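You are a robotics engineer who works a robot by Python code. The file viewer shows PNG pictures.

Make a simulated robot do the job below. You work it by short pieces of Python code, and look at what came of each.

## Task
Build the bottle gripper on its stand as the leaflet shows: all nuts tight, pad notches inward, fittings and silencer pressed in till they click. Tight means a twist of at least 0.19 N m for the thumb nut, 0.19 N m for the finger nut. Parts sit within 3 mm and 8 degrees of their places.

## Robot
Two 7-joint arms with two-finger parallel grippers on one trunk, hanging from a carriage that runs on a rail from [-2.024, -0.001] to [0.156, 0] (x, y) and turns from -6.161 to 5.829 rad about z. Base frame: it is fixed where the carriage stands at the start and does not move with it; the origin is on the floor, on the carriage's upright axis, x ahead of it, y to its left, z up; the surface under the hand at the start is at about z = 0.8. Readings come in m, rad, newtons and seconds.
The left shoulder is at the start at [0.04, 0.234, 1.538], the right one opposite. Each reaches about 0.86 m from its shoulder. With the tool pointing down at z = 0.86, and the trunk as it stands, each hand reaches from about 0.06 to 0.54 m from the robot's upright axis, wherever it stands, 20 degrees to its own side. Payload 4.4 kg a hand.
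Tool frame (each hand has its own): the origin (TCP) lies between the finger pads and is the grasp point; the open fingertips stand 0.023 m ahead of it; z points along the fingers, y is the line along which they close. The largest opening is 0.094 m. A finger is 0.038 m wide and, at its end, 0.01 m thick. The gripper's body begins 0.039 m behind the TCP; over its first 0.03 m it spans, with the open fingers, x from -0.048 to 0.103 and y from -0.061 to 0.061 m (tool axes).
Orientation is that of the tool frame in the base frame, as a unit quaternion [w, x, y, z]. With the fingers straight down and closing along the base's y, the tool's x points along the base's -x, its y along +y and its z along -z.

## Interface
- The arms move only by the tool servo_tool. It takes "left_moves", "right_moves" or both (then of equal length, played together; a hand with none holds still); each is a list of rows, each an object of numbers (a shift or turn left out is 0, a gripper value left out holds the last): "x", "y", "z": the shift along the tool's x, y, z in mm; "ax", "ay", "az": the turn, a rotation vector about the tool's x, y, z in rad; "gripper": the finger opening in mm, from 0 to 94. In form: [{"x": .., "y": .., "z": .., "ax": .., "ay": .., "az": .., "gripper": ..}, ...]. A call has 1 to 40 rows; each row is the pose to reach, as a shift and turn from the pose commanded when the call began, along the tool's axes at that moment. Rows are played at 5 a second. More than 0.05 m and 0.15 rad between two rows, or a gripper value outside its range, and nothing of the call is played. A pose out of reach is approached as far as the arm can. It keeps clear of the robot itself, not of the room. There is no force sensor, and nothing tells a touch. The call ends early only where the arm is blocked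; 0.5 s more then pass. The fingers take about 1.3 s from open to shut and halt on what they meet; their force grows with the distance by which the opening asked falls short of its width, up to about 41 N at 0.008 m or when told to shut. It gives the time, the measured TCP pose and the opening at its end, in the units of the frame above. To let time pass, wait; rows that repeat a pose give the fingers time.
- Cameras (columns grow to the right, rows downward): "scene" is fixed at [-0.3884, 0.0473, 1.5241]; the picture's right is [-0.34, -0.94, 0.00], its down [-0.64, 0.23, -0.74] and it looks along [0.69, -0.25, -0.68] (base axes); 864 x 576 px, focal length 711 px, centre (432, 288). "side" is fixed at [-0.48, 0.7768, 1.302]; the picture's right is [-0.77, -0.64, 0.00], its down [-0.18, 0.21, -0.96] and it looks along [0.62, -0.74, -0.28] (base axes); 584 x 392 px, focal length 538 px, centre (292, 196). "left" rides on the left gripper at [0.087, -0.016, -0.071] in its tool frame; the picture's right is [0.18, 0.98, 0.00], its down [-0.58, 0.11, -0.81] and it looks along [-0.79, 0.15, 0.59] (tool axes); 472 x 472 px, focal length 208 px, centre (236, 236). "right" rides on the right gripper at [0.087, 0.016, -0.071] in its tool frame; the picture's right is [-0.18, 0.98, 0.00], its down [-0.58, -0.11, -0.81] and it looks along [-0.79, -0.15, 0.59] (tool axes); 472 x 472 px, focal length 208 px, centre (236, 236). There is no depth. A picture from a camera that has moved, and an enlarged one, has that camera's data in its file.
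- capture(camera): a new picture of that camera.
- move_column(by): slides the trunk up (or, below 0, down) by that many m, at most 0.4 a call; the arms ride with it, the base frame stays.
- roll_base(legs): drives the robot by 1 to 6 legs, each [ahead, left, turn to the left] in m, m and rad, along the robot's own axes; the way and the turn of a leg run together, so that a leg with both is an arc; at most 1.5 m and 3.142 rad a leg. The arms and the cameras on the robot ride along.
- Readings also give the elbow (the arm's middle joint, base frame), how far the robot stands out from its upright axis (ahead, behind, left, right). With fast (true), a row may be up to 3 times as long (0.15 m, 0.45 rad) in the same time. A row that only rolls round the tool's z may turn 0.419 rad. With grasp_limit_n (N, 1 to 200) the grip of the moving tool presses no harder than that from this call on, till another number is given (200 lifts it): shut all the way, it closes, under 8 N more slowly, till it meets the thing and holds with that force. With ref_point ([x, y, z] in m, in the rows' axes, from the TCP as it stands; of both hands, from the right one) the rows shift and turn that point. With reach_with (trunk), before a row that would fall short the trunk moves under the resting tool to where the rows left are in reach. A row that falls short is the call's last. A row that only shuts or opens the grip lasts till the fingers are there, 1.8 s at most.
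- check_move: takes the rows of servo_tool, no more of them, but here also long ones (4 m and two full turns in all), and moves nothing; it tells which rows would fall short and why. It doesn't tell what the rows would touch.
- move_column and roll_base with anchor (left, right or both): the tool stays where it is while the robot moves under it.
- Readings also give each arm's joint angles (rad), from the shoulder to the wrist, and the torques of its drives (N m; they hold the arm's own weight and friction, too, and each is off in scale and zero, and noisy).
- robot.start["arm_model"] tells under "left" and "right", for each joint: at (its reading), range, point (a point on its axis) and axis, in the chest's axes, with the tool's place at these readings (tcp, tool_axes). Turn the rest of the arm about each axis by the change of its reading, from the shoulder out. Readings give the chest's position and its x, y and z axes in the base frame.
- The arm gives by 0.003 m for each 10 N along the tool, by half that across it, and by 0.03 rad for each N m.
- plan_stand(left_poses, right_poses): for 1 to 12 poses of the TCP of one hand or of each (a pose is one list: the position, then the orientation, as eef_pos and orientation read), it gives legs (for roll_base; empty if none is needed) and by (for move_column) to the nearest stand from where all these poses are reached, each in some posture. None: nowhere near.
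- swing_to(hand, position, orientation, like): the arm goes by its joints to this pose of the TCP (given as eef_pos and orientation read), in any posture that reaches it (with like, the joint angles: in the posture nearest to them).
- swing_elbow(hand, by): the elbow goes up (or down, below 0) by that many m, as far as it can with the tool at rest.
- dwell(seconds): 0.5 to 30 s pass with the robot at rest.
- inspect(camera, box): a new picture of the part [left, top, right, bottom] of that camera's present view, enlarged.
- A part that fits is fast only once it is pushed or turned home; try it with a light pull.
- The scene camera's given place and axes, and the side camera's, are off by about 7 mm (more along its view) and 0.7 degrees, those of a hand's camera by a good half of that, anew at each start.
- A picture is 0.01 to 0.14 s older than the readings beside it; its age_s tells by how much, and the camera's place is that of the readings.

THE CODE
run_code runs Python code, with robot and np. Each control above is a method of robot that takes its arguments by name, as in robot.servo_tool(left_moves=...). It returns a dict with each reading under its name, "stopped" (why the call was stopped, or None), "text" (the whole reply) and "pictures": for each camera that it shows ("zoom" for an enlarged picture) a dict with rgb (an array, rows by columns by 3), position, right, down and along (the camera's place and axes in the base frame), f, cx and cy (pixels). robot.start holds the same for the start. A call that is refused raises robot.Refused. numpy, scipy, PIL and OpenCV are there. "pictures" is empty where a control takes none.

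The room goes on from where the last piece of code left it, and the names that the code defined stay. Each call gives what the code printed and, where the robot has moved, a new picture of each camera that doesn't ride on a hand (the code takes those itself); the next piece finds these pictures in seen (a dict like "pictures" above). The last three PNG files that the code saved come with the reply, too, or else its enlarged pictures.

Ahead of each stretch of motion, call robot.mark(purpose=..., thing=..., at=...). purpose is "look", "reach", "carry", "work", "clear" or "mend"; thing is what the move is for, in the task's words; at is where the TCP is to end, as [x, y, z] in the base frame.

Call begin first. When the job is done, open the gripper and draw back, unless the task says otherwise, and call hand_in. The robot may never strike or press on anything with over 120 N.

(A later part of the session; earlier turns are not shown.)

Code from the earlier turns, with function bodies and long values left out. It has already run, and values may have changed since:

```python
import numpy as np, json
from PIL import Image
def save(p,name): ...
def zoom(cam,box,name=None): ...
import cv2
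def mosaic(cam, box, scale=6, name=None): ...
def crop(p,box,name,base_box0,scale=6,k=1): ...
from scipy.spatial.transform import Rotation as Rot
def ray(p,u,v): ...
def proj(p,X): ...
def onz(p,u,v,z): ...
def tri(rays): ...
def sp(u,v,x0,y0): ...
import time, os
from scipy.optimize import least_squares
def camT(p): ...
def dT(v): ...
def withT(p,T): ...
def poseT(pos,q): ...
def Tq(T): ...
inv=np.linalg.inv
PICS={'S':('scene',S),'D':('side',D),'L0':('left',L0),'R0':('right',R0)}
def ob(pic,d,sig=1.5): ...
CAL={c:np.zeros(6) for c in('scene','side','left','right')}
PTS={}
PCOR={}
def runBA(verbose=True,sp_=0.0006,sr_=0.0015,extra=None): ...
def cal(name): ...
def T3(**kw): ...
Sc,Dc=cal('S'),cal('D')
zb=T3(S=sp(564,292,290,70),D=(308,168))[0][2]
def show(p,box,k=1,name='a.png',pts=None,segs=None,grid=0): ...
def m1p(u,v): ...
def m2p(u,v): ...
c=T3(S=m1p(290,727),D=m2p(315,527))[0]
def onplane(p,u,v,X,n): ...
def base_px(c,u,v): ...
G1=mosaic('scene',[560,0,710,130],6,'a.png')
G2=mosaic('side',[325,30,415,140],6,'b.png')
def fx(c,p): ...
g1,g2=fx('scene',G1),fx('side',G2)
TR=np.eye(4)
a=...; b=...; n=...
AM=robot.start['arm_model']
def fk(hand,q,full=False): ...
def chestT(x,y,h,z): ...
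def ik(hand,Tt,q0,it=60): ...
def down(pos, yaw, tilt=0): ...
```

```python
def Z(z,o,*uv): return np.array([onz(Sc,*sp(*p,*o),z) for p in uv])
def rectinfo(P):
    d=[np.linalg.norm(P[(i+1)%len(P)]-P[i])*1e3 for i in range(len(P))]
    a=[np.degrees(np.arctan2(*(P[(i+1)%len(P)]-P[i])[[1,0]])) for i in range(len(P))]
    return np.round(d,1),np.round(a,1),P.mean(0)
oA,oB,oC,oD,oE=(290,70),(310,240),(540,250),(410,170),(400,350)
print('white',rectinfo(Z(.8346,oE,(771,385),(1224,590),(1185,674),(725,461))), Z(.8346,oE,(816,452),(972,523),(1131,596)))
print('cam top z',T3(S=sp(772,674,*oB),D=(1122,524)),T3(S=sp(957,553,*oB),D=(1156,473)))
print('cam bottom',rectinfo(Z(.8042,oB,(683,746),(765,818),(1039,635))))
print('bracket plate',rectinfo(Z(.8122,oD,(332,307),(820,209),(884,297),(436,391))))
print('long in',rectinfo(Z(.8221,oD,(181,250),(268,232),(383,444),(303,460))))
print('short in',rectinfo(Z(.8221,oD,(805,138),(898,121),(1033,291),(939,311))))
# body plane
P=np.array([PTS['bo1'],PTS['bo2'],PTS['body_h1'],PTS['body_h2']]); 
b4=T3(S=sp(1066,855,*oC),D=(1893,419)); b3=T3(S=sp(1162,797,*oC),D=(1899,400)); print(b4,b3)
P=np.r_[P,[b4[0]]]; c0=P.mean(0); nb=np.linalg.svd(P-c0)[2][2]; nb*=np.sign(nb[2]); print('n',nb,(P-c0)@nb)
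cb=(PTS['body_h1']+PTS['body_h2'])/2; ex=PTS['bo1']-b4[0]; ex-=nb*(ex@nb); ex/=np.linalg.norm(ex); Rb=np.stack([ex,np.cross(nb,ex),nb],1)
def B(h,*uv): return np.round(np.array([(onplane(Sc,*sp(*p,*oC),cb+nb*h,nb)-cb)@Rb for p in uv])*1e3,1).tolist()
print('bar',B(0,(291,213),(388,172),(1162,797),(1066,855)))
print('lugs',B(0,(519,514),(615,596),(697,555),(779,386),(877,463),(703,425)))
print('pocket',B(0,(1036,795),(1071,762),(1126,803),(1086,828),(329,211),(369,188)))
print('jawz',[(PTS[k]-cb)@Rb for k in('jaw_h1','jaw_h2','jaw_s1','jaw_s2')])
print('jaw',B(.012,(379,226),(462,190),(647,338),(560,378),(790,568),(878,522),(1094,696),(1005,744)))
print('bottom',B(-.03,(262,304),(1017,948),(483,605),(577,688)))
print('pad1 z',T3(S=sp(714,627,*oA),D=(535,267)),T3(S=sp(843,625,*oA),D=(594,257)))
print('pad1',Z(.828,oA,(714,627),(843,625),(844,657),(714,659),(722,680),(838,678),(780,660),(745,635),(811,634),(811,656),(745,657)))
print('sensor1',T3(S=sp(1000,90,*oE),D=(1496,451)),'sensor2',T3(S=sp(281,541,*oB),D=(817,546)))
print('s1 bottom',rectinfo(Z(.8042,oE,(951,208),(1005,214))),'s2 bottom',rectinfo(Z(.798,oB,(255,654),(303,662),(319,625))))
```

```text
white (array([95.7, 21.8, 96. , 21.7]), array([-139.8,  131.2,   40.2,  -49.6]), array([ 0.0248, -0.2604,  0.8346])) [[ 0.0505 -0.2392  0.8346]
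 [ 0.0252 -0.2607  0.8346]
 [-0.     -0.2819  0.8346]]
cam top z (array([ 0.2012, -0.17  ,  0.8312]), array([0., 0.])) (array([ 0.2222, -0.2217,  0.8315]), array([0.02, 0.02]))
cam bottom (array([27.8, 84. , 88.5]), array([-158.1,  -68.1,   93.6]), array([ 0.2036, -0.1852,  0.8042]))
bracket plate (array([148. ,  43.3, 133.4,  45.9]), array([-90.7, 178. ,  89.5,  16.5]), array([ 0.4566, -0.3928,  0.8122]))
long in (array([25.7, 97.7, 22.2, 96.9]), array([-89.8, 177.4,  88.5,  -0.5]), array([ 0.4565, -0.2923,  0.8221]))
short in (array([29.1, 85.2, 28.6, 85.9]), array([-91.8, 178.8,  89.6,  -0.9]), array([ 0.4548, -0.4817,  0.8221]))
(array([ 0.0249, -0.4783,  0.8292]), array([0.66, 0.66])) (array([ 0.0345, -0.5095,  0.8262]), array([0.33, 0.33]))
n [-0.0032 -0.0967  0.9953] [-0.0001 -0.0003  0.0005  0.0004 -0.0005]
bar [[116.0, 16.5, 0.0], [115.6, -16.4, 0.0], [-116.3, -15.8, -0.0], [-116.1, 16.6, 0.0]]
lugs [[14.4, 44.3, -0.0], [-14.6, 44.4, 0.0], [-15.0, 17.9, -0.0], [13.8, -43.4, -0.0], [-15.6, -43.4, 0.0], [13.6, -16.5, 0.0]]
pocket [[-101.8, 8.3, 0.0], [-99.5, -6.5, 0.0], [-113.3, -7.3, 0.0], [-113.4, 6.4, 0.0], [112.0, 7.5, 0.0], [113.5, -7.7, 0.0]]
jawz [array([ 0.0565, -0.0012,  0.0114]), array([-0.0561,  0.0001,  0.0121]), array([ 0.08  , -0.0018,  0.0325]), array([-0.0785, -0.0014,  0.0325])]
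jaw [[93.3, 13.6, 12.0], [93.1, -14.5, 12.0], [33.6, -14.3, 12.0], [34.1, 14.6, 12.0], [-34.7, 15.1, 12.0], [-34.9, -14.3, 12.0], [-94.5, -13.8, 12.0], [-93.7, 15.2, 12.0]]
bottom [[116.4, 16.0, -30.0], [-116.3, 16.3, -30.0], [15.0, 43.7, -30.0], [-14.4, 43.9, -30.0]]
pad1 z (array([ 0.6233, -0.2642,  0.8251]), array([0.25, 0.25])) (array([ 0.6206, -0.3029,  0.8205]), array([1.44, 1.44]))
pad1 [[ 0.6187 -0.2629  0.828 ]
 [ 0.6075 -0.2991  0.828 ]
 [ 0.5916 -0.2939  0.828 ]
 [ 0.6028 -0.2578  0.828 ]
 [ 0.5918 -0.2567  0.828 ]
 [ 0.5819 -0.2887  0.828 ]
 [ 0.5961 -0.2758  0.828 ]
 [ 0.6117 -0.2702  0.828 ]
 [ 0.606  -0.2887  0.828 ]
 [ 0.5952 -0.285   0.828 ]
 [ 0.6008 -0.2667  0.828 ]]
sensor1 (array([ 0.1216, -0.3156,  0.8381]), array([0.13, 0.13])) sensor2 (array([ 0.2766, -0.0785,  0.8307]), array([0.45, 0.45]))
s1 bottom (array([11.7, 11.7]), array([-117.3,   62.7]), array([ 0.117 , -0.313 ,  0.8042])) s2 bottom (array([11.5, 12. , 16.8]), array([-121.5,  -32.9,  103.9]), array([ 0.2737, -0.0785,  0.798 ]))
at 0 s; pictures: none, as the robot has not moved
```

```python
lib=r'''
from scipy.ndimage import map_coordinates
class Model:
    # all sizes given in mm
    def __init__(s): s.sol=[];s.seg=[];s.circ=[];s.cyl=[]
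    def prism(s,poly,z0,z1,edges=True,bottom=True,vert=True):
        poly=np.array(poly,float)
        if sum(poly[i,0]*poly[(i+1)%len(poly),1]-poly[i,1]*poly[(i+1)%len(poly),0] for i in range(len(poly)))<0: poly=poly[::-1]
        N=[[0,0,1],[0,0,-1]];Dd=[z1,-z0]
        for i in range(len(poly)):
            a,b=poly[i],poly[(i+1)%len(poly)];t=(b-a)/np.linalg.norm(b-a);n=np.array([t[1],-t[0]]);N.append([*n,0]);Dd.append(n@a)
            if edges:
                s.seg.append(([*a,z1],[*b,z1]))
                if bottom: s.seg.append(([*a,z0],[*b,z0]))
                if vert: s.seg.append(([*a,z0],[*a,z1]))
        s.sol.append((np.array(N,float),np.array(Dd,float)));return s
    def box(s,x0,x1,y0,y1,z0,z1,**k): return s.prism([(x0,y0),(x1,y0),(x1,y1),(x0,y1)],z0,z1,**k)
    def rect(s,x0,x1,y0,y1,z):
        p=[(x0,y0,z),(x1,y0,z),(x1,y1,z),(x0,y1,z)]
        for i in range(4): s.seg.append((p[i],p[(i+1)%4]))
        return s
    def circle(s,x,y,z,r): s.circ.append((x,y,z,r));return s
    def cylinder(s,x,y,r,z0,z1,top=True,bottom=True,sil=True):
        a=np.linspace(0,2*np.pi,24,endpoint=False);s.prism(np.c_[x+r*np.cos(a),y+r*np.sin(a)],z0,z1,edges=False)
        if top:s.circle(x,y,z1,r)
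        if bottom:s.circle(x,y,z0,r)
        if sil:s.cyl.append((x,y,r,z0,z1))
        return s
    def sample(s,c,step):
        P=[np.zeros((0,3))];Tn=[np.zeros((0,3))];ID=[np.zeros(0,int)]
        segs=list(s.seg)
        for x,y,r,z0,z1 in s.cyl:
            d=c[:2]-[x,y];L=np.linalg.norm(d)
            if L>r*1.05:
                for sg in(1,-1):
                    a=np.arctan2(d[1],d[0])+sg*np.arccos(r/L);p=[x+r*np.cos(a),y+r*np.sin(a)];segs.append(([*p,z0],[*p,z1]))
        for i,(a,b) in enumerate(segs):
            a,b=np.array(a,float),np.array(b,float);L=np.linalg.norm(b-a);n=int(np.clip(L/step,2,40));m=min(0.2,1.0/L);t=np.linspace(m,1-m,n)
            P.append(a+t[:,None]*(b-a));Tn.append(np.tile((b-a)/L,(n,1)));ID.append(np.full(n,i))
        for i,(x,y,z,r) in enumerate(s.circ):
            a=np.linspace(0,2*np.pi,int(np.clip(2*np.pi*r/step*1.5,24,90)),endpoint=False)
            P.append(np.c_[x+r*np.cos(a),y+r*np.sin(a),z+0*a]);Tn.append(np.c_[-np.sin(a),np.cos(a),0*a]);ID.append(np.full(len(a),1000+i))
        return np.concatenate(P),np.concatenate(Tn),np.concatenate(ID)
    def hides(s,c,P,eps=0.15):
        h=np.zeros(len(P),bool);d=P-c
        for N,Dd in s.sol:
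            num=(Dd-eps)-N@c;den=d@N.T
            with np.errstate(divide='ignore',invalid='ignore'): t=num/den
            lo=np.where(den<0,t,-np.inf).max(1);hi=np.where(den>0,t,np.inf).min(1)
            h|=(np.maximum(lo,0)<np.minimum(hi,1))
        return h
def tf(T,P): return np.asarray(P)@T[:3,:3].T+T[:3,3]
def XY(x,y,z,deg):
    T=np.eye(4);T[:3,:3]=Rot.from_rotvec([0,0,np.radians(deg)]).as_matrix();T[:3,3]=[x,y,z];return T
def desc(T):
    R=T[:3,:3];return 'pos %s yaw %.2f zaxis %s'%(np.round(T[:3,3]*1e3,2),np.degrees(np.arctan2(R[1,0],R[0,0])),np.round(R[:,2],4))
def visible(p,m,T,occ=(),step=1.5):
    c=tf(inv(T),p['position'])*1e3
    P,Tn,ID=m.sample(c,step);ok=~m.hides(c,P);W=tf(T,P*1e-3)
    for om,oT in occ:
        if om is m and np.allclose(oT,T): continue
        ok&=~om.hides(tf(inv(oT),p['position'])*1e3,tf(inv(oT),W)*1e3)
    uv=proj(p,W);H,Wd=p['rgb'].shape[:2]
    ok&=(uv[:,0]>6)&(uv[:,0]<Wd-6)&(uv[:,1]>6)&(uv[:,1]<H-6)&((W-p['position'])@p['along']>0.01)
    return P[ok]*1e-3,Tn[ok],ID[ok]
_LG={}
def logimg(p):
    k=id(p['rgb'])
    if k not in _LG or _LG[k][0] is not p['rgb']:
        if len(_LG)>8:_LG.clear()
        _LG[k]=(p['rgb'],cv2.GaussianBlur(np.log(p['rgb'].astype(np.float32)+20),(0,0),0.9))
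    return _LG[k][1]
def search(p,uv,tv,r,thr=0.012):
    I=logimg(p);n=np.c_[-tv[:,1],tv[:,0]];s=np.arange(-np.ceil(r)-2,np.ceil(r)+3.)
    prof=0
    for o in(-3,-1.5,0,1.5,3):
        q=uv[:,None,:]+s[None,:,None]*n[:,None,:]+o*tv[:,None,:]-0.5
        prof=prof+cv2.remap(I,q[...,0].astype(np.float32),q[...,1].astype(np.float32),cv2.INTER_LINEAR,borderMode=cv2.BORDER_REPLICATE)/5
    g=np.linalg.norm(prof[:,2:]-prof[:,:-2],axis=2)/2;s=s[1:-1]
    pk=(g[:,1:-1]>=g[:,:-2])&(g[:,1:-1]>=g[:,2:]);sc=np.where(pk,np.sqrt(g[:,1:-1])*np.exp(-0.5*(s[1:-1]/(r*0.9))**2),0)
    j=sc.argmax(1)+1;i=np.arange(len(uv));a,b,c=g[i,j-1],g[i,j],g[i,j+1]
    off=s[j]+np.clip(0.5*(a-c)/(a-2*b+c-1e-9),-.5,.5)
    return uv+off[:,None]*n,n,(sc.max(1)>0)&(b>thr),b
def matches(p,m,T,occ,rmm,step=1.5):
    P,Tn,ID=visible(p,m,T,occ,step)
    if len(P)==0: return P,np.zeros((0,2)),np.zeros((0,2)),ID
    W=tf(T,P);uv=proj(p,W);tv=proj(p,W+1e-4*Tn@T[:3,:3].T)-uv;tv/=np.linalg.norm(tv,axis=1,keepdims=True)+1e-12
    r=max(2.0,rmm*1e-3*p['f']/np.median((W-p['position'])@p['along']))
    q,n,ok,_=search(p,uv,tv,r);return P[ok],q[ok],n[ok],ID[ok]
def fit(pics,m,T0,free='xya',occ=(),rs=(2,1.2,0.7,0.4),prior=None,step=1.5,quiet=False):
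    # free: x y z (part axes), i j (tilts), a (yaw)
    idx=['xyzija'.index(c) for c in free];v=np.zeros(6)
    sg=np.array(prior if prior is not None else [.02,.02,.02,.3,.3,.3])[idx]
    for rmm in rs:
        M=[matches(p,m,T0@dT(v),occ(p) if callable(occ) else occ,rmm,step) for p in pics]
        def res(x):
            w=np.zeros(6);w[idx]=x;T=T0@dT(w)
            return np.concatenate([((proj(p,tf(T,P))-q)*n).sum(1) for p,(P,q,n,_) in zip(pics,M) if len(P)]+[3*x/sg])
        s=least_squares(res,v[idx],loss='cauchy',f_scale=max(1.0,rmm*1.5),x_scale=1e-3);v[idx]=s.x
    r=res(s.x)[:-len(idx)]
    if not quiet: print('  fit n',[len(a[0]) for a in M],'med px %.2f'%np.median(abs(r)),'inl %.2f'%(abs(r)<1.5).mean(),'d',np.round(v*1e3,2))
    return T0@dT(v)
def overlay(p,items,occ=(),box=None,k=None,size=800,margin=30,gain=1.0):
    pts=[]
    for m,T in items:
        P,_,_=visible(p,m,T,list(occ)+list(items),1.5); pts.append(proj(p,tf(T,P)) if len(P) else np.zeros((0,2)))
    H,W=p['rgb'].shape[:2]
    if box is None:
        A=np.concatenate(pts)
        box=[max(0,A[:,0].min()-margin),max(0,A[:,1].min()-margin),min(W,A[:,0].max()+margin),min(H,A[:,1].max()+margin)] if len(A) else [0,0,W,H]
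    x0,y0,x1,y1=[int(b) for b in box]
    if k is None:k=min(4,size/max(x1-x0,y1-y0))
    a=cv2.resize(np.clip(p['rgb'][y0:y1,x0:x1]*float(gain),0,255).astype(np.uint8),None,fx=k,fy=k,interpolation=cv2.INTER_CUBIC if k>1 else cv2.INTER_AREA)
    for uv,col in zip(pts,[(0,255,0),(255,0,255),(0,255,255),(255,255,0)]*9):
        for u,v in uv: cv2.circle(a,(int(((u-x0)*k-.5)*16),int(((v-y0)*k-.5)*16)),14,col,-1,cv2.LINE_AA,4)
    return a
def sheet(ims,name,W=1500):
    rows=[];cur=[];w=0
    for a in ims:
        if w+a.shape[1]>W and cur: rows.append(cur);cur=[];w=0
        cur.append(a);w+=a.shape[1]+4
    rows.append(cur);Ht=sum(max(a.shape[0] for a in r)+4 for r in rows);Wd=max(sum(a.shape[1]+4 for a in r) for r in rows)
    out=np.zeros((Ht,Wd,3),np.uint8);y=0
    for r in rows:
        x=0
        for a in r: out[y:y+a.shape[0],x:x+a.shape[1]]=a;x+=a.shape[1]+4
        y+=max(a.shape[0] for a in r)+4
    Image.fromarray(out).save(name)
'''
open('vis.py','w').write(lib); exec(lib)
MD={}
MD['blue']=Model().box(-45,45,-25,25,0,12).circle(30,0,12,5.7).circle(-30,0,12,5.7)
MD['bracket']=Model().box(-74,74,-22,22,0,8,vert=False).box(74,108,-54,54,0,18).box(-114,-74,-48,48,0,18).circle(30,0,8,5.7).circle(-30,0,8,5.7)
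m=Model().box(-116,116,-16,16,0,30).box(-15,15,16,44,0,30).box(-15,15,-44,-16,0,30).circle(0,30,30,5.7).circle(0,-30,30,5.7)
for s in(1,-1): m.box(*sorted((34*s,94*s)),-14,14,30,42).circle(56*s,0,42,6.3).cylinder(79*s,0,3,42,62,top=False,bottom=False).rect(106*s-7.5,106*s+7.5,-7.5,7.5,30)
MD['body']=m
MD['white']=Model().box(-48,48,-11,11,0,30).circle(0,0,30,6.5).circle(33,0,30,5.5).circle(-33,0,30,5.5)
MD['cam']=Model().box(-42,42,-14,14,0,27)
MD['finger']=Model().box(-5,49.5,-13.5,13.5,0,8).box(-5,5,-13.5,13.5,8,70).box(-4,4,-8,8,70,99).circle(15.5,0,8,5.8).circle(38.5,0,8,4)
MD['nutb']=Model().cylinder(0,0,13,3,14.5,bottom=False).circle(0,0,14.5,4.3)
MD['nuts']=Model().cylinder(0,0,13,3,14.5,bottom=False).circle(0,0,14.5,3.5)
MD['pin']=Model().cylinder(0,0,5,1,19,top=False,bottom=False).circle(0,0,20,4)
MD['sensor']=Model().box(-6,6,-6,6,0,30).box(-5.7,5.7,-5.7,5.7,30,34,bottom=False,vert=False)
MD['fit']=Model().cylinder(0,0,7,8,23,top=False).cylinder(0,0,6.5,23,28,bottom=False).circle(0,0,28,3)
MD['sil']=Model().cylinder(0,0,7,12,33,top=False,bottom=False).cylinder(0,0,7.5,8,12,top=False)
MD['stand']=Model().box(-89,89,-89,89,0,16).cylinder(0,0,46,16,44).cylinder(30,0,4,44,110,top=False,bottom=False).cylinder(-30,0,4,44,110,top=False,bottom=False)
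ZB,ZT=0.8042,0.798
Tb=np.eye(4);Tb[:3,:3]=Rb;Tb[:3,3]=cb-0.03*nb
PO={'blue':XY(.306,-.1624,ZB,84.5),'bracket':XY(.4568,-.3865,ZB,89.3),'body':Tb,'white':XY(.025,-.2605,ZB,40.2),'cam':XY(.2117,-.1958,ZB,-68),
'finger1':XY(.3433,-.281,ZB,72.6),'finger2':XY(.5188,-.1124,ZT,-48.8),'nutb1':XY(.3031,-.3529,ZB,0),'nutb2':XY(.2471,-.328,ZB,0),'nuts1':XY(.0652,-.3412,ZB,0),'nuts2':XY(.0309,-.1021,ZB,0),
'pin1':XY(.1427,-.2423,ZB,0),'pin2':XY(-.005,-.0843,ZT,0),'sensor1':XY(.1216,-.3156,ZB,-27.3),'sensor2':XY(.2766,-.0785,ZT,-32),'fit1':XY(.0988,-.2387,ZB,0),'fit2':XY(.1953,-.0615,ZT,0),'sil':XY(.4218,-.1758,ZB,0),'stand':XY(.7835,-.2436,ZT,116.9)}
def md(k): return MD[k.rstrip('12')]
Lc,Rc=cal('L0'),cal('R0')
for k in PO:
    fr='xyzija' if k=='body' else ('xyz' if k[:3] in('nut','pin','fit','sil') else 'xyza')
    print(k,end=''); PO[k]=fit([Sc,Dc],md(k),PO[k],fr,occ=[(md(j),PO[j]) for j in PO if j!=k],rs=(1.5,1,0.7)); print('    ',desc(PO[k]))
sheet([overlay(Sc,[(md(k),PO[k])],size=700) for k in('blue','bracket','body','stand')],'a.png')
sheet([overlay(p,[(md(k),PO[k])],size=330,margin=15) for k in('nutb1','nuts1','pin1','sensor1','fit1','sil') for p in(Sc,Dc)],'b.png')
sheet([overlay(p,[(md(k),PO[k])],size=500,margin=15) for k in('finger1','white','cam') for p in(Sc,Dc)],'c.png')
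```

```text
blue  fit n [312, 288] med px 0.57 inl 0.94 d [-0.03  0.26  0.43  0.    0.    5.23]
     pos [ 305.74 -162.4   804.63] yaw 84.80 zaxis [0. 0. 1.]
bracket  fit n [518, 456] med px 0.59 inl 0.80 d [-1.96 -0.12 -0.33  0.    0.   -0.24]
     pos [ 456.9  -388.46  803.87] yaw 89.29 zaxis [0. 0. 1.]
body  fit n [1129, 1101] med px 0.72 inl 0.82 d [ 0.05  0.07 -0.59 11.66 -1.95 -0.88]
     pos [ 141.48 -459.57  801.6 ] yaw 15.33 zaxis [-0.0019 -0.1084  0.9941]
white  fit n [314, 289] med px 0.51 inl 0.86 d [-0.11  0.07  0.44  0.    0.    1.57]
     pos [  24.87 -260.52  804.64] yaw 40.29 zaxis [0. 0. 1.]
cam  fit n [170, 143] med px 0.72 inl 0.66 d [ 0.41  0.12 -0.04  0.    0.    2.9 ]
     pos [ 211.97 -196.14  804.16] yaw -67.83 zaxis [0. 0. 1.]
finger1  fit n [453, 467] med px 0.46 inl 0.90 d [ 0.16 -0.22  0.18  0.    0.    8.35]
     pos [ 343.56 -280.92  804.38] yaw 73.08 zaxis [0. 0. 1.]
finger2  fit n [451, 383] med px 0.60 inl 0.81 d [  0.45   0.55  -1.22   0.     0.   -19.03]
     pos [ 519.51 -112.37  796.78] yaw -49.89 zaxis [0. 0. 1.]
nutb1  fit n [107, 121] med px 1.02 inl 0.66 d [ 0.65 -0.68 -1.21  0.    0.    0.  ]
     pos [ 303.75 -353.58  802.99] yaw 0.00 zaxis [0. 0. 1.]
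nutb2  fit n [96, 121] med px 1.08 inl 0.67 d [ 0.13 -0.74 -1.04  0.    0.    0.  ]
     pos [ 247.23 -328.74  803.16] yaw 0.00 zaxis [0. 0. 1.]
nuts1  fit n [107, 111] med px 1.03 inl 0.62 d [ 0.34  0.18 -0.62  0.    0.    0.  ]
     pos [  65.54 -341.02  803.58] yaw 0.00 zaxis [0. 0. 1.]
nuts2  fit n [96, 118] med px 0.98 inl 0.65 d [ 0.42 -0.29 -0.59  0.    0.    0.  ]
     pos [  31.32 -102.39  803.61] yaw 0.00 zaxis [0. 0. 1.]
pin1  fit n [49, 46] med px 0.41 inl 0.91 d [-0.16 -0.06  1.35  0.    0.    0.  ]
     pos [ 142.54 -242.36  805.55] yaw 0.00 zaxis [0. 0. 1.]
pin2  fit n [48, 49] med px 0.44 inl 0.85 d [-0.69  0.28 -0.06  0.    0.    0.  ]
     pos [ -5.69 -84.02 797.94] yaw 0.00 zaxis [0. 0. 1.]
sensor1  fit n [134, 119] med px 0.31 inl 0.91 d [  -0.03   -0.2     0.45    0.      0.   -112.88]
     pos [ 121.48 -315.77  804.65] yaw -33.77 zaxis [0. 0. 1.]
sensor2  fit n [121, 121] med px 0.34 inl 0.96 d [ -0.03   0.14  -0.7    0.     0.   -44.45]
     pos [276.65 -78.37 797.3 ] yaw -34.55 zaxis [0. 0. 1.]
fit1  fit n [113, 109] med px 0.76 inl 0.74 d [-0.74  0.47  0.5   0.    0.    0.  ]
     pos [  98.06 -238.23  804.7 ] yaw 0.00 zaxis [0. 0. 1.]
fit2  fit n [112, 113] med px 0.70 inl 0.75 d [-0.08 -0.   -1.26  0.    0.    0.  ]
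     pos [195.22 -61.5  796.74] yaw 0.00 zaxis [0. 0. 1.]
sil  fit n [58, 58] med px 0.34 inl 1.00 d [ 0.61 -0.43  0.77  0.    0.    0.  ]
     pos [ 422.41 -176.23  804.97] yaw 0.00 zaxis [0. 0. 1.]
stand  fit n [535, 463] med px 0.69 inl 0.79 d [-0.74 -1.12  0.16  0.    0.   -4.13]
     pos [ 784.84 -243.75  798.16] yaw 116.66 zaxis [0. 0. 1.]
at 0 s; pictures: a.png, b.png, c.png
```

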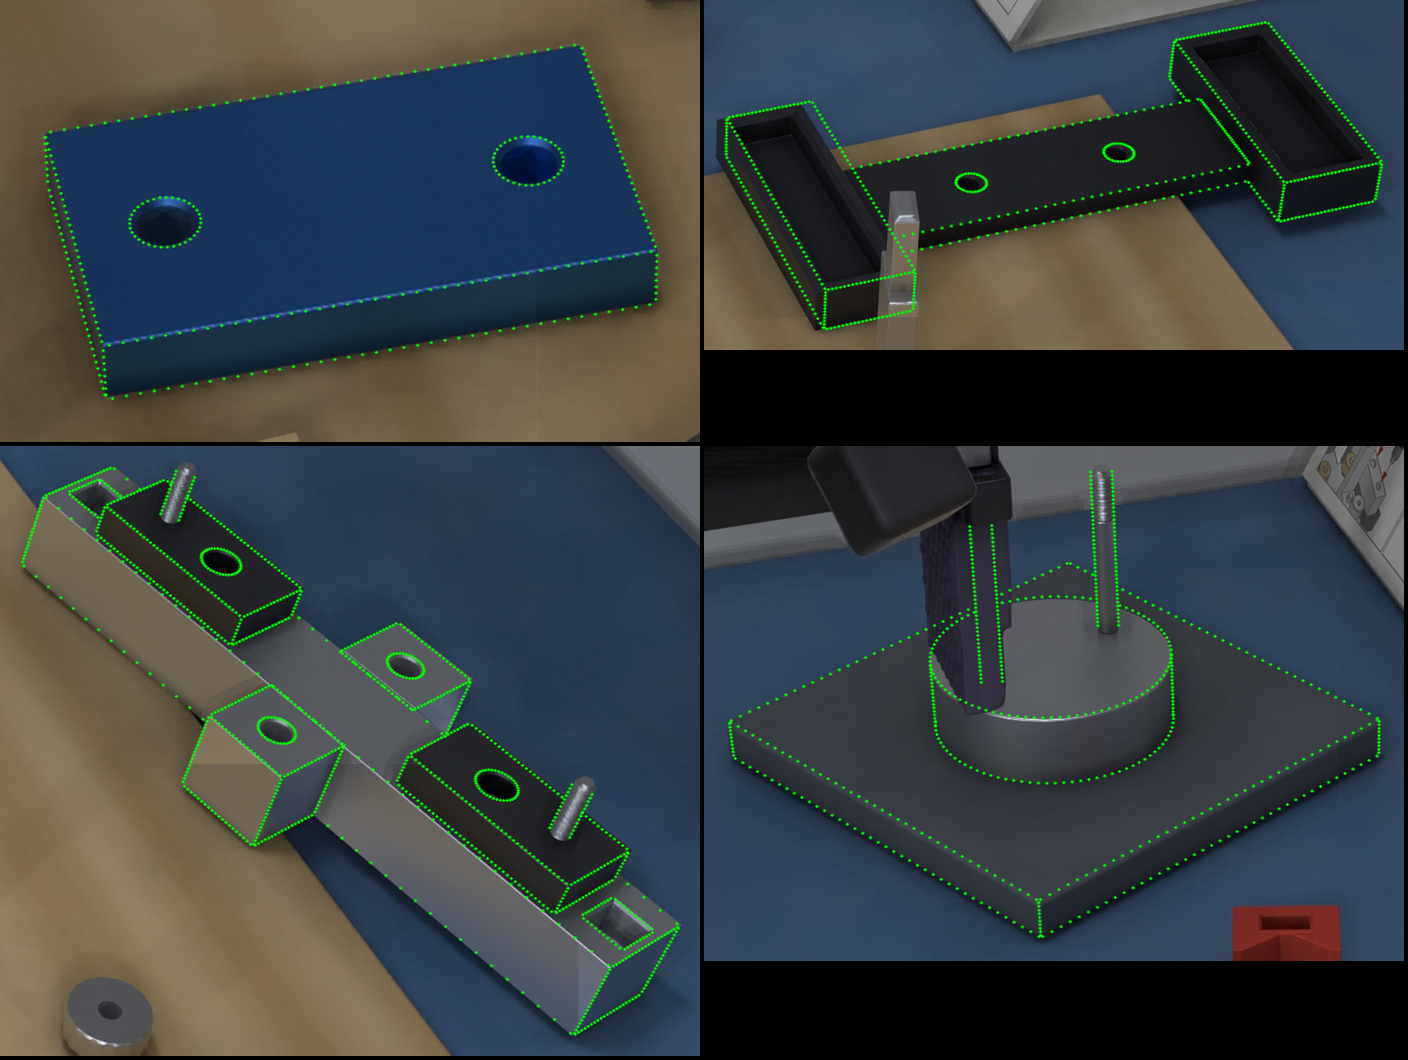

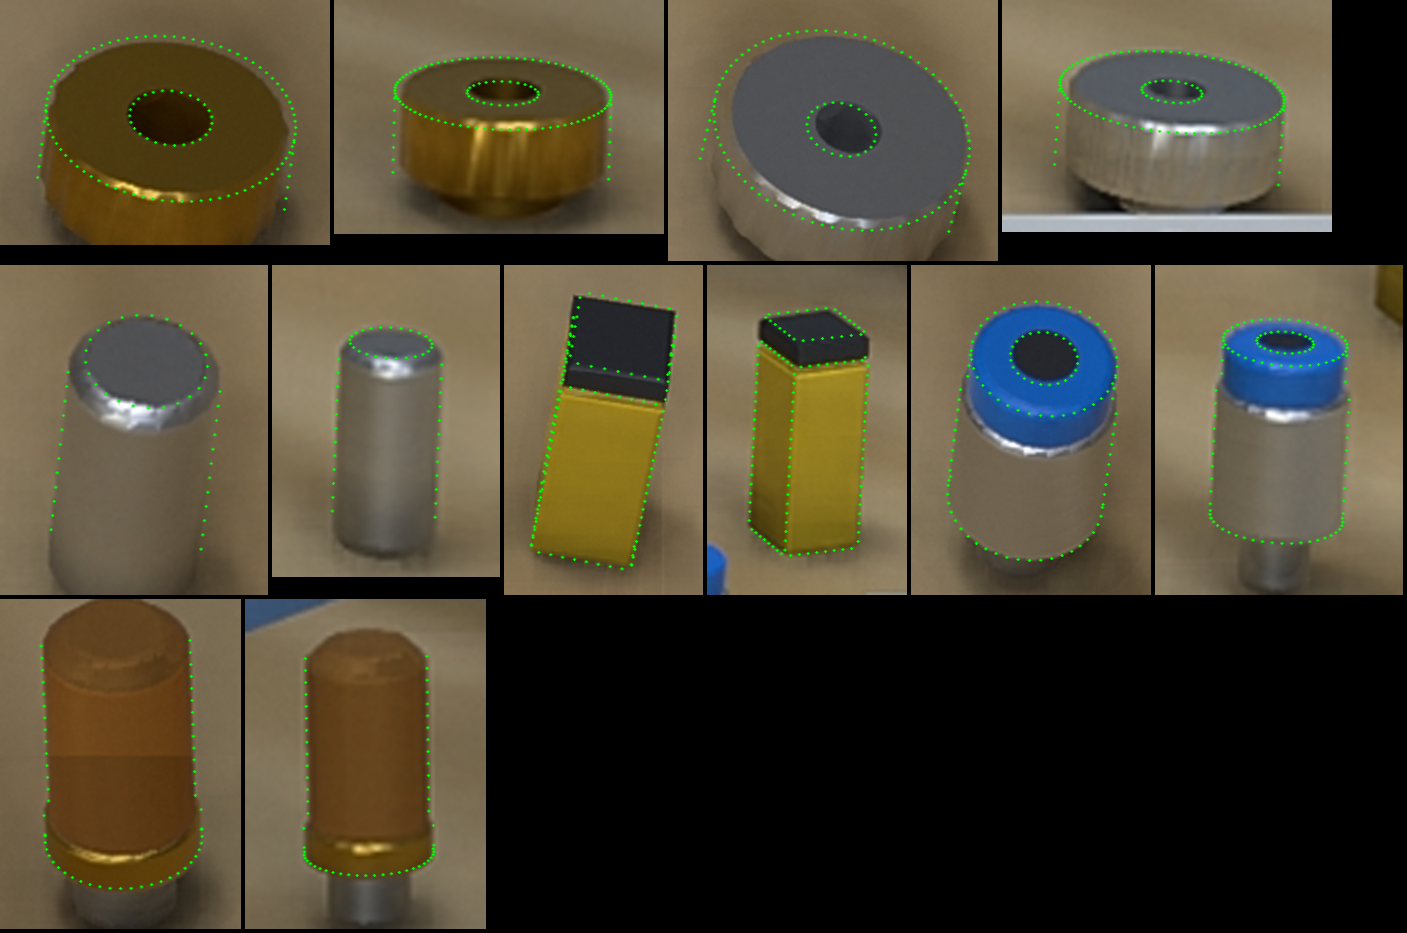

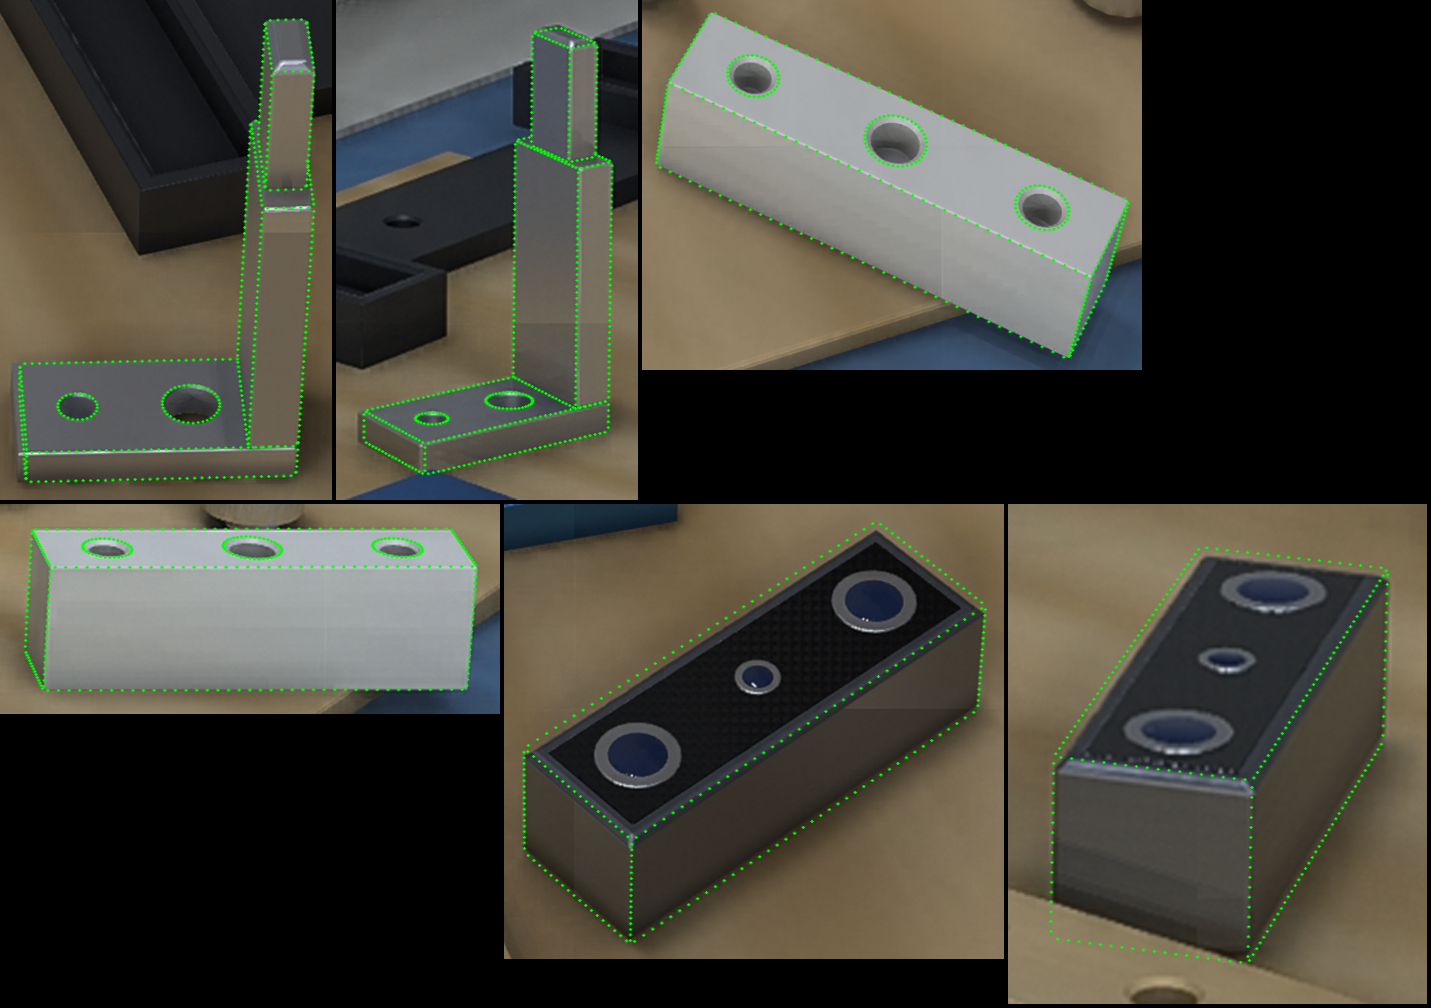

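```python
lib2=r'''
def _sample(s,c,step,like=None):
    P=[np.zeros((0,3))];Tn=[np.zeros((0,3))];cnt=[]
    segs=list(s.seg)
    for x,y,r,z0,z1 in s.cyl:
        d=c[:2]-[x,y];L=max(np.linalg.norm(d),r*1.01)
        for sg in(1,-1):
            a=np.arctan2(d[1],d[0])+sg*np.arccos(r/L);p=[x+r*np.cos(a),y+r*np.sin(a)];segs.append(([*p,z0],[*p,z1]))
    for i,(a,b) in enumerate(segs):
        a,b=np.array(a,float),np.array(b,float);L=np.linalg.norm(b-a);n=like[len(cnt)] if like else int(np.clip(L/step,2,40));cnt.append(n);m=min(0.2,1.0/L);t=np.linspace(m,1-m,n)
        P.append(a+t[:,None]*(b-a));Tn.append(np.tile((b-a)/L,(n,1)))
    for i,(x,y,z,r) in enumerate(s.circ):
        n=like[len(cnt)] if like else int(np.clip(2*np.pi*r/step*1.5,24,90));cnt.append(n);a=np.linspace(0,2*np.pi,n,endpoint=False)
        P.append(np.c_[x+r*np.cos(a),y+r*np.sin(a),z+0*a]);Tn.append(np.c_[-np.sin(a),np.cos(a),0*a])
    s.cnt=cnt;P=np.concatenate(P)
    return P,np.concatenate(Tn),np.arange(len(P))
Model.sample=_sample
def fitp(views,build,par,frees,occ=(),rs=(1.5,1,0.7,0.5),fixed=(),ps=2.0):
    # views: list of (pictures, pose); one pose per entry, shared sizes
    keys=[k for k in par if k not in fixed];p0=np.array([par[k] for k in keys],float)
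    idx=[['xyzija'.index(c) for c in f] for f in frees];off=np.cumsum([len(keys)]+[len(i) for i in idx])
    x=np.r_[p0,np.zeros(off[-1]-len(keys))]
    def unpack(x):
        m=build(**{**par,**dict(zip(keys,x))});Ts=[]
        for j,(pics,T0) in enumerate(views):
            w=np.zeros(6);w[idx[j]]=x[off[j]:off[j+1]]*1e-3;Ts.append(T0@dT(w))
        return m,Ts
    for rmm in rs:
        m,Ts=unpack(x);M=[]
        for j,(pics,_) in enumerate(views):
            for p in pics:
                P,q,n,ID=matches(p,m,Ts[j],occ(p) if callable(occ) else occ,rmm);M.append((j,p,q,n,ID,list(m.cnt),tf(inv(Ts[j]),p['position'])*1e3))
        def res(x):
            m,Ts=unpack(x)
            return np.concatenate([((proj(p,tf(Ts[j],m.sample(c,1.5,cnt)[0][ID]*1e-3))-q)*n).sum(1) for j,p,q,n,ID,cnt,c in M if len(ID)]+[(x[:len(keys)]-p0)/ps*2])
        s=least_squares(res,x,loss='cauchy',f_scale=max(1,rmm*1.5),max_nfev=12);x=s.x
    r=res(x);m,Ts=unpack(x);print({k:round(float(v),2) for k,v in zip(keys,x)},'med %.2f inl %.2f'%(np.median(abs(r)),(abs(r)<1.5).mean()))
    for T in Ts: print('   ',desc(T))
    return m,Ts,{**par,**dict(zip(keys,x))}
'''
open('vis.py','a').write(lib2); exec(lib2)
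def b_bracket(w,a0,a1,aw,b0,b1,bw,h,t,r,wall):
    return Model().box(-b0,a0,-w,w,0,t,vert=False).box(a0,a1,-aw,aw,0,h).box(-b1,-b0,-bw,bw,0,h).circle(30,0,t,r).circle(-30,0,t,r).rect(a0+wall,a1-wall,-aw+wall,aw-wall,h).rect(-b1+wall,-b0-wall,-bw+wall,bw-wall,h)
T=PO['bracket']@dT([.002,0,0,0,0,0]);T[2,3]=ZB
def occs(k): return [(md(j),PO[j]) for j in PO if j.rstrip('12')!=k]
MD['bracket'],(PO['bracket'],),P_br=fitp([([Sc,Dc,Rc,Lc],T)],b_bracket,dict(w=22,a0=76,a1=110,aw=54,b0=76,b1=116,bw=48,h=18,t=8,r=5.7,wall=4.5),['xya'],occs('bracket'))
def b_body(L,w,lw,ll,h,j0,j1,jw,jh,hx,hr,sx,px,pw,lr):
    m=Model().box(-L,L,-w,w,0,h).box(-lw,lw,w,ll,0,h).box(-lw,lw,-ll,-w,0,h).circle(0,30,h,lr).circle(0,-30,h,lr)
    for s in(1,-1): m.box(*sorted((j0*s,j1*s)),-jw,jw,h,h+jh).circle(hx*s,0,h+jh,hr).cylinder(sx*s,0,3,h+jh,h+jh+20,top=False,bottom=False).rect(px*s-pw,px*s+pw,-pw,pw,h)
    return m
MD['body'],(PO['body'],),P_bo=fitp([([Sc,Dc],PO['body'])],b_body,dict(L=116,w=16,lw=15,ll=44,h=30,j0=34,j1=94,jw=14,jh=12,hx=56,hr=6.3,sx=79,px=106,pw=7.5,lr=5.7),['xyzija'],occs('body'))
def b_finger(t,L,w,b,sh,tt,tw,H,h1,h2,r1,r2): return Model().box(-t,L,-w,w,0,b).box(-t,t,-w,w,b,sh).box(-tt,tt,-tw,tw,sh,H).circle(h1,0,b,r1).circle(h2,0,b,r2)
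PO['finger1'][2,3]=ZB
MD['finger'],(PO['finger1'],PO['finger2']),P_fi=fitp([([Sc,Dc,Rc,Lc],PO['finger1']),([Sc,Dc,Rc,Lc],PO['finger2'])],b_finger,dict(t=5,L=50.5,w=13.5,b=8,sh=70,tt=4,tw=8,H=99,h1=15.5,h2=38.5,r1=5.8,r2=4),['xya','xyza'],occs('finger'))
def b_nut(R,H,r,z0): return Model().cylinder(0,0,R,z0,H-.7,top=False).circle(0,0,H,R-.7).circle(0,0,H,r)
for n in('nutb','nuts'):
    for k in'12':PO[n+k][2,3]=ZB
    MD[n],(PO[n+'1'],PO[n+'2']),_=fitp([([Sc,Dc],PO[n+'1']),([Sc,Dc],PO[n+'2'])],b_nut,dict(R=12.3,H=14,r=4 if n=='nutb' else 3,z0=4),['xy','xy'],occs(n))
def b_pad(b,f,w,H,tip,fl,v,sx,sy):
    m=Model().box(-b,f,-w,w,0,H,edges=False)
    for s in(1,-1): m.prism([(f,s*v),(tip,s*(w-fl)),(tip,s*w),(f,s*w)],0,H,edges=False)
    P=[(-b,-w),(tip,-w),(tip,-w+fl),(f,-v),(f,v),(tip,w-fl),(tip,w),(-b,w)]
    for i in range(8):
        a,c=P[i],P[(i+1)%8]
        m.seg+= [([*a,H],[*c,H]),([*a,0],[*c,0])]
        if i in(0,1,6,7): m.seg.append(([*a,0],[*a,H]))
    return m.rect(-sx,sx,-sy,sy,H)
pp=dict(b=9,f=9,w=19,H=28,tip=20,fl=2,v=2,sx=5.5,sy=9.5)
c1=onz(Sc,*sp(778,645,*oA),.826)
MD['pad'],(PO['pad1'],),P_pad=fitp([([Sc,Dc],XY(c1[0],c1[1],.797,163))],b_pad,pp,['xya'],occs('pad'),rs=(2.5,2,1.5,1,.7))
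A=T3(S=sp(64,249,*oB),D=(552,513),L0=(1446,526));Bq=T3(S=sp(121,342,*oB),D=(624,529),L0=(1453,325));Cq=T3(S=sp(164,407,*oB),D=(640,578));print(A,Bq,Cq)
ez=Bq[0]-Cq[0];ey=A[0]-Bq[0];ey/=np.linalg.norm(ey);ez-=ey*(ez@ey);ez/=np.linalg.norm(ez);T=np.eye(4);T[:3,:3]=np.stack([np.cross(ey,ez),ey,ez],1);T[:3,3]=(A[0]+Bq[0])/2+T[:3,:3]@[P_pad['b']*1e-3,0,-P_pad['H']*1e-3]
PO['pad2']=fit([Sc,Dc,Lc],MD['pad'],T,'xyzija');print(desc(PO['pad2']))
sheet([overlay(p,[(md(k),PO[k])],size=370,margin=15) for k in('pad1','pad2') for p in(Sc,Dc)]+[overlay(p,[(md('bracket'),PO['bracket'])],size=740,gain=1.8) for p in (Sc,Rc)],'a.png')
```

```text
{'w': 22.03, 'a0': 76.39, 'a1': 109.95, 'aw': 54.15, 'b0': 76.26, 'b1': 115.94, 'bw': 48.11, 'h': 17.44, 't': 7.36, 'r': 4.49, 'wall': 5.18} med 0.51 inl 0.84
    pos [ 457.03 -386.67  804.2 ] yaw 89.38 zaxis [0. 0. 1.]
{'L': 116.25, 'w': 16.68, 'lw': 14.89, 'll': 44.8, 'h': 30.03, 'j0': 34.33, 'j1': 94.06, 'jw': 14.67, 'jh': 12.03, 'hx': 56.12, 'hr': 6.15, 'sx': 79.25, 'px': 106.24, 'pw': 7.41, 'lr': 5.54} med 0.31 inl 0.97
    pos [ 141.68 -459.91  801.34] yaw 15.30 zaxis [ 0.0009 -0.114   0.9935]
{'t': 4.87, 'L': 50.98, 'w': 13.82, 'b': 8.29, 'sh': 70.33, 'tt': 4.02, 'tw': 8.06, 'H': 98.71, 'h1': 15.22, 'h2': 38.12, 'r1': 5.7, 'r2': 3.86} med 0.61 inl 0.87
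    pos [ 343.44 -280.68  804.2 ] yaw 73.03 zaxis [0. 0. 1.]
    pos [ 519.38 -112.34  796.6 ] yaw -49.32 zaxis [0. 0. 1.]
{'R': 12.5, 'H': 14.0, 'r': 4.23, 'z0': 4.72} med 0.27 inl 0.94
    pos [ 303.27 -353.06  804.2 ] yaw 0.00 zaxis [0. 0. 1.]
    pos [ 247.07 -328.2   804.2 ] yaw 0.00 zaxis [0. 0. 1.]
{'R': 12.58, 'H': 14.3, 'r': 3.28, 'z0': 4.96} med 0.38 inl 0.95
    pos [  65.3  -341.63  804.2 ] yaw 0.00 zaxis [0. 0. 1.]
    pos [  30.96 -102.29  804.2 ] yaw 0.00 zaxis [0. 0. 1.]
{'b': 10.74, 'f': 7.84, 'w': 19.0, 'H': 27.18, 'tip': 17.07, 'fl': 3.61, 'v': 2.34, 'sx': 4.1, 'sy': 8.48} med 0.23 inl 0.99
    pos [ 608.52 -279.56  797.  ] yaw 162.25 zaxis [0. 0. 1.]
(array([ 0.3972, -0.0548,  0.8216]), array([1.42, 1.39, 0.48])) (array([ 0.3607, -0.0604,  0.8219]), array([0.74, 0.71, 0.79])) (array([ 0.362 , -0.0692,  0.7974]), array([0.2, 0.2]))
  fit n [214, 216, 209] med px 0.46 inl 0.92 d [-0.92 -0.19  0.86 11.52 32.99  0.54]
pos [381.36 -75.73 800.43] yaw -81.21 zaxis [-0.0513  0.3088  0.9498]
at 0 s; pictures: a.png
```

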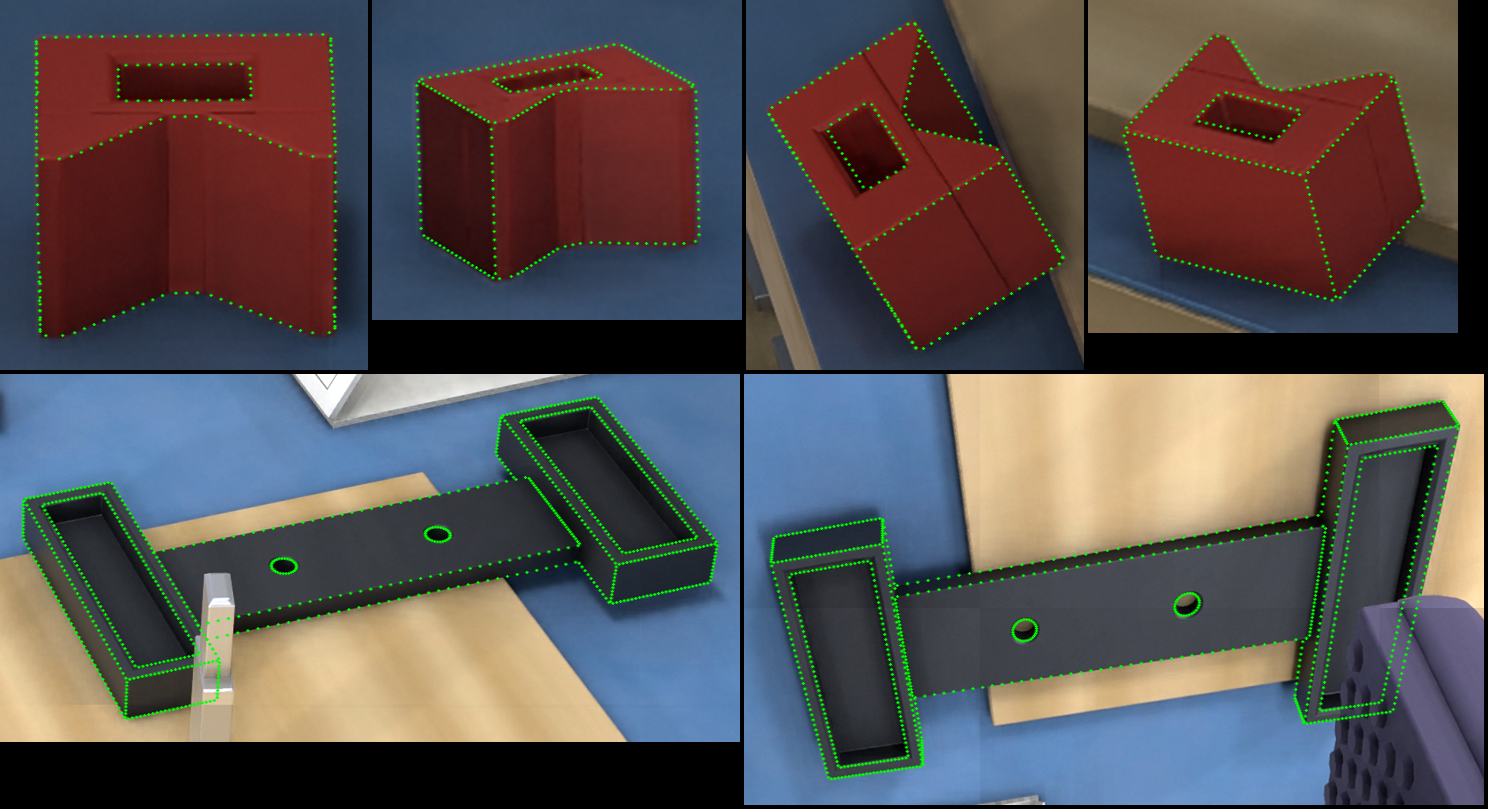

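```python
ST=PO['stand'].copy()
def st(u,v,z): 
    # u along the studs (116.7 deg), v along the body (26.7 deg); mm; z absolute m
    p=tf(ST,[u*1e-3,-v*1e-3,0]);p[2]=z;return p
rad=np.radians
keys={'blue':down([.306,-.162,.833],rad(85)),'stand':down(st(0,0,.87),rad(117)),'standhi':down(st(0,0,1.04),rad(207)),'brk':down([.457,-.387,.829],rad(269.4)),
'body':down([.142,-.463,.835],rad(15)),'pin2':down([-.005,-.084,.828],rad(0)),'white':down([.025,-.26,.838],rad(40)),'nut2':down([.031,-.102,.83],rad(0)),'fit2':down([.195,-.0615,.83],rad(0)),'pad2':down([.381,-.072,.83],rad(99)),'f2':down([.519,-.112,.86],rad(131)),
'farsens':down(st(0,115,.925),rad(207)),'valve':down(st(-93,33,.92),rad(207)),'farnut':down(st(0,85,.93),rad(207),rad(-30)),'farnut+':down(st(-6,82,.93),rad(147),rad(-30)),'farnut-':down(st(6,82,.93),rad(267),rad(-30))}
rg=np.array(AM['left']['range'])
rng=np.random.default_rng(0)
seeds=[np.array([a,b,c,d,e,f,g]) for a,b,c,d,e,f in [(.3,0,-.8,1.6,.15,-1.7),(.6,.5,-.5,1.2,.5,-1.5),(.3,.8,-1.2,1.2,1,-1.5),(.5,.3,.3,1.2,.3,-1.5),(.8,.0,-1.3,1.2,0,-1.2)] for g in(-1.5,1.5)]
def best(Tc,Tt):
    b=(-9,None)
    for s in seeds:
        q,e=ik('left',inv(Tc)@Tt,s,30)
        if e<1e-3:
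            mg=np.minimum(q-rg[:,0],rg[:,1]-q);mg[3]=min(mg[3],q[3]-.35)
            if mg.min()>b[0]: b=(mg.min(),q)
    return b
t=time.time()
for x,h,z in[(.156,-90,1.33),(.156,-90,1.40),(.156,-100,1.36),(.11,-90,1.33)]:
    r={k:best(chestT(x,0,rad(h),z),T) for k,T in keys.items()}
    print(x,h,z,{k:round(float(v[0]),2) for k,v in r.items()})
    if z==1.33 and x==.156:
        for k,v in r.items(): print('   ',k,None if v[1] is None else np.round(v[1],2))
print(time.time()-t)
```

```text
0.156 -90 1.33 {'blue': 0.28, 'stand': 0.92, 'standhi': 0.59, 'brk': 0.73, 'body': 0.58, 'pin2': 0.28, 'white': 0.38, 'nut2': 0.33, 'fit2': 0.37, 'pad2': 0.19, 'f2': 0.2, 'farsens': 0.7, 'valve': 0.96, 'farnut': 0.45, 'farnut+': 0.67, 'farnut-': 0.64}
    blue [-0.64 -0.06 -0.24  2.23 -0.19 -1.61  0.06]
    stand [ 0.21  1.56 -1.18  1.6   1.52 -0.6   0.53]
    standhi [ 0.15  1.97 -1.02  1.89  1.81 -0.67  2.  ]
    brk [ 0.61  0.94 -1.31  1.78  0.89 -1.18 -2.24]
    body [ 0.88  0.17 -1.53  1.32  0.92 -1.33 -0.1 ]
    pin2 [ 0.33 -0.12 -1.77  1.65  0.35 -1.69  0.25]
    white [ 0.65 -0.02 -1.64  1.58  0.65 -1.55  0.77]
    nut2 [ 0.55 -0.07 -1.92  1.75  0.53 -1.61  0.43]
    fit2 [-0.58  0.21 -0.88  2.15 -0.32 -1.61 -0.72]
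    pad2 [-0.93 -0.08  0.02  2.32 -0.03 -1.39  0.09]
    f2 [-0.64 -0.18  0.59  2.31  0.22 -1.68  0.16]
    farsens [-0.04  1.72 -1.09  1.41  2.16 -0.54  1.45]
    valve [ 0.11  1.48 -0.76  1.31  1.66 -0.91  1.79]
    farnut [-0.56  0.92  0.7   1.19  1.56 -1.55  1.27]
    farnut+ [ 0.16  1.49 -0.96  1.06  2.15 -1.34  0.3 ]
    farnut- [-0.51  0.56  0.98  1.56  1.13 -1.33  2.27]
0.156 -90 1.4 {'blue': 0.51, 'stand': 1.05, 'standhi': 0.71, 'brk': 0.72, 'body': 0.49, 'pin2': 0.29, 'white': 0.35, 'nut2': 0.38, 'fit2': 0.59, 'pad2': 0.43, 'f2': 0.42, 'farsens': 0.82, 'valve': 0.77, 'farnut': 0.63, 'farnut+': 0.47, 'farnut-': 0.63}
0.156 -100 1.36 {'blue': 0.33, 'stand': 0.96, 'standhi': 0.53, 'brk': 0.71, 'body': 0.74, 'pin2': 0.34, 'white': 0.49, 'nut2': 0.4, 'fit2': 0.44, 'pad2': 0.29, 'f2': 0.28, 'farsens': 0.35, 'valve': 0.67, 'farnut': 0.37, 'farnut+': 0.39, 'farnut-': 0.87}
0.11 -90 1.33 {'blue': 0.26, 'stand': 1.02, 'standhi': 0.62, 'brk': 0.67, 'body': 0.68, 'pin2': 0.35, 'white': 0.45, 'nut2': 0.42, 'fit2': 0.29, 'pad2': 0.2, 'f2': 0.26, 'farsens': 0.58, 'valve': 0.75, 'farnut': 0.47, 'farnut+': 0.39, 'farnut-': 0.82}
4.512835502624512
at 0 s; pictures: none, as the robot has not moved
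```

```python
z1=zoom('side',[330,0,584,170],'a.png'); z2=zoom('side',[160,0,330,114],'b.png')
c=fx('side',robot.start['pictures']['side'])
for n,uv in dict(br1=(505,47),br2=(265,45),shelfback=(430,5)).items(): print(n,onplane(c,*uv,np.array([0,-.645,0]),np.array([0,1,0])))
for uv in[(185,8),(185,0)]: print(onplane(c,*uv,np.array([.98,0,0]),np.array([1,0,0])))
sc=fx('scene',robot.start['pictures']['scene'])
print('side wall foot',onz(sc,100,408,0),onz(sc,300,372,0))
```

```text
br1 [ 0.0083 -0.645   1.2994]
br2 [ 0.8232 -0.645   1.3023]
shelfback [ 0.2196 -0.645   1.4075]
[ 0.98  -0.432  1.418]
[ 0.98   -0.4336  1.4427]
side wall foot [1.0186 0.4922 0.    ] [ 0.97   -0.0387  0.    ]
at 0 s; pictures: a.png, b.png
```

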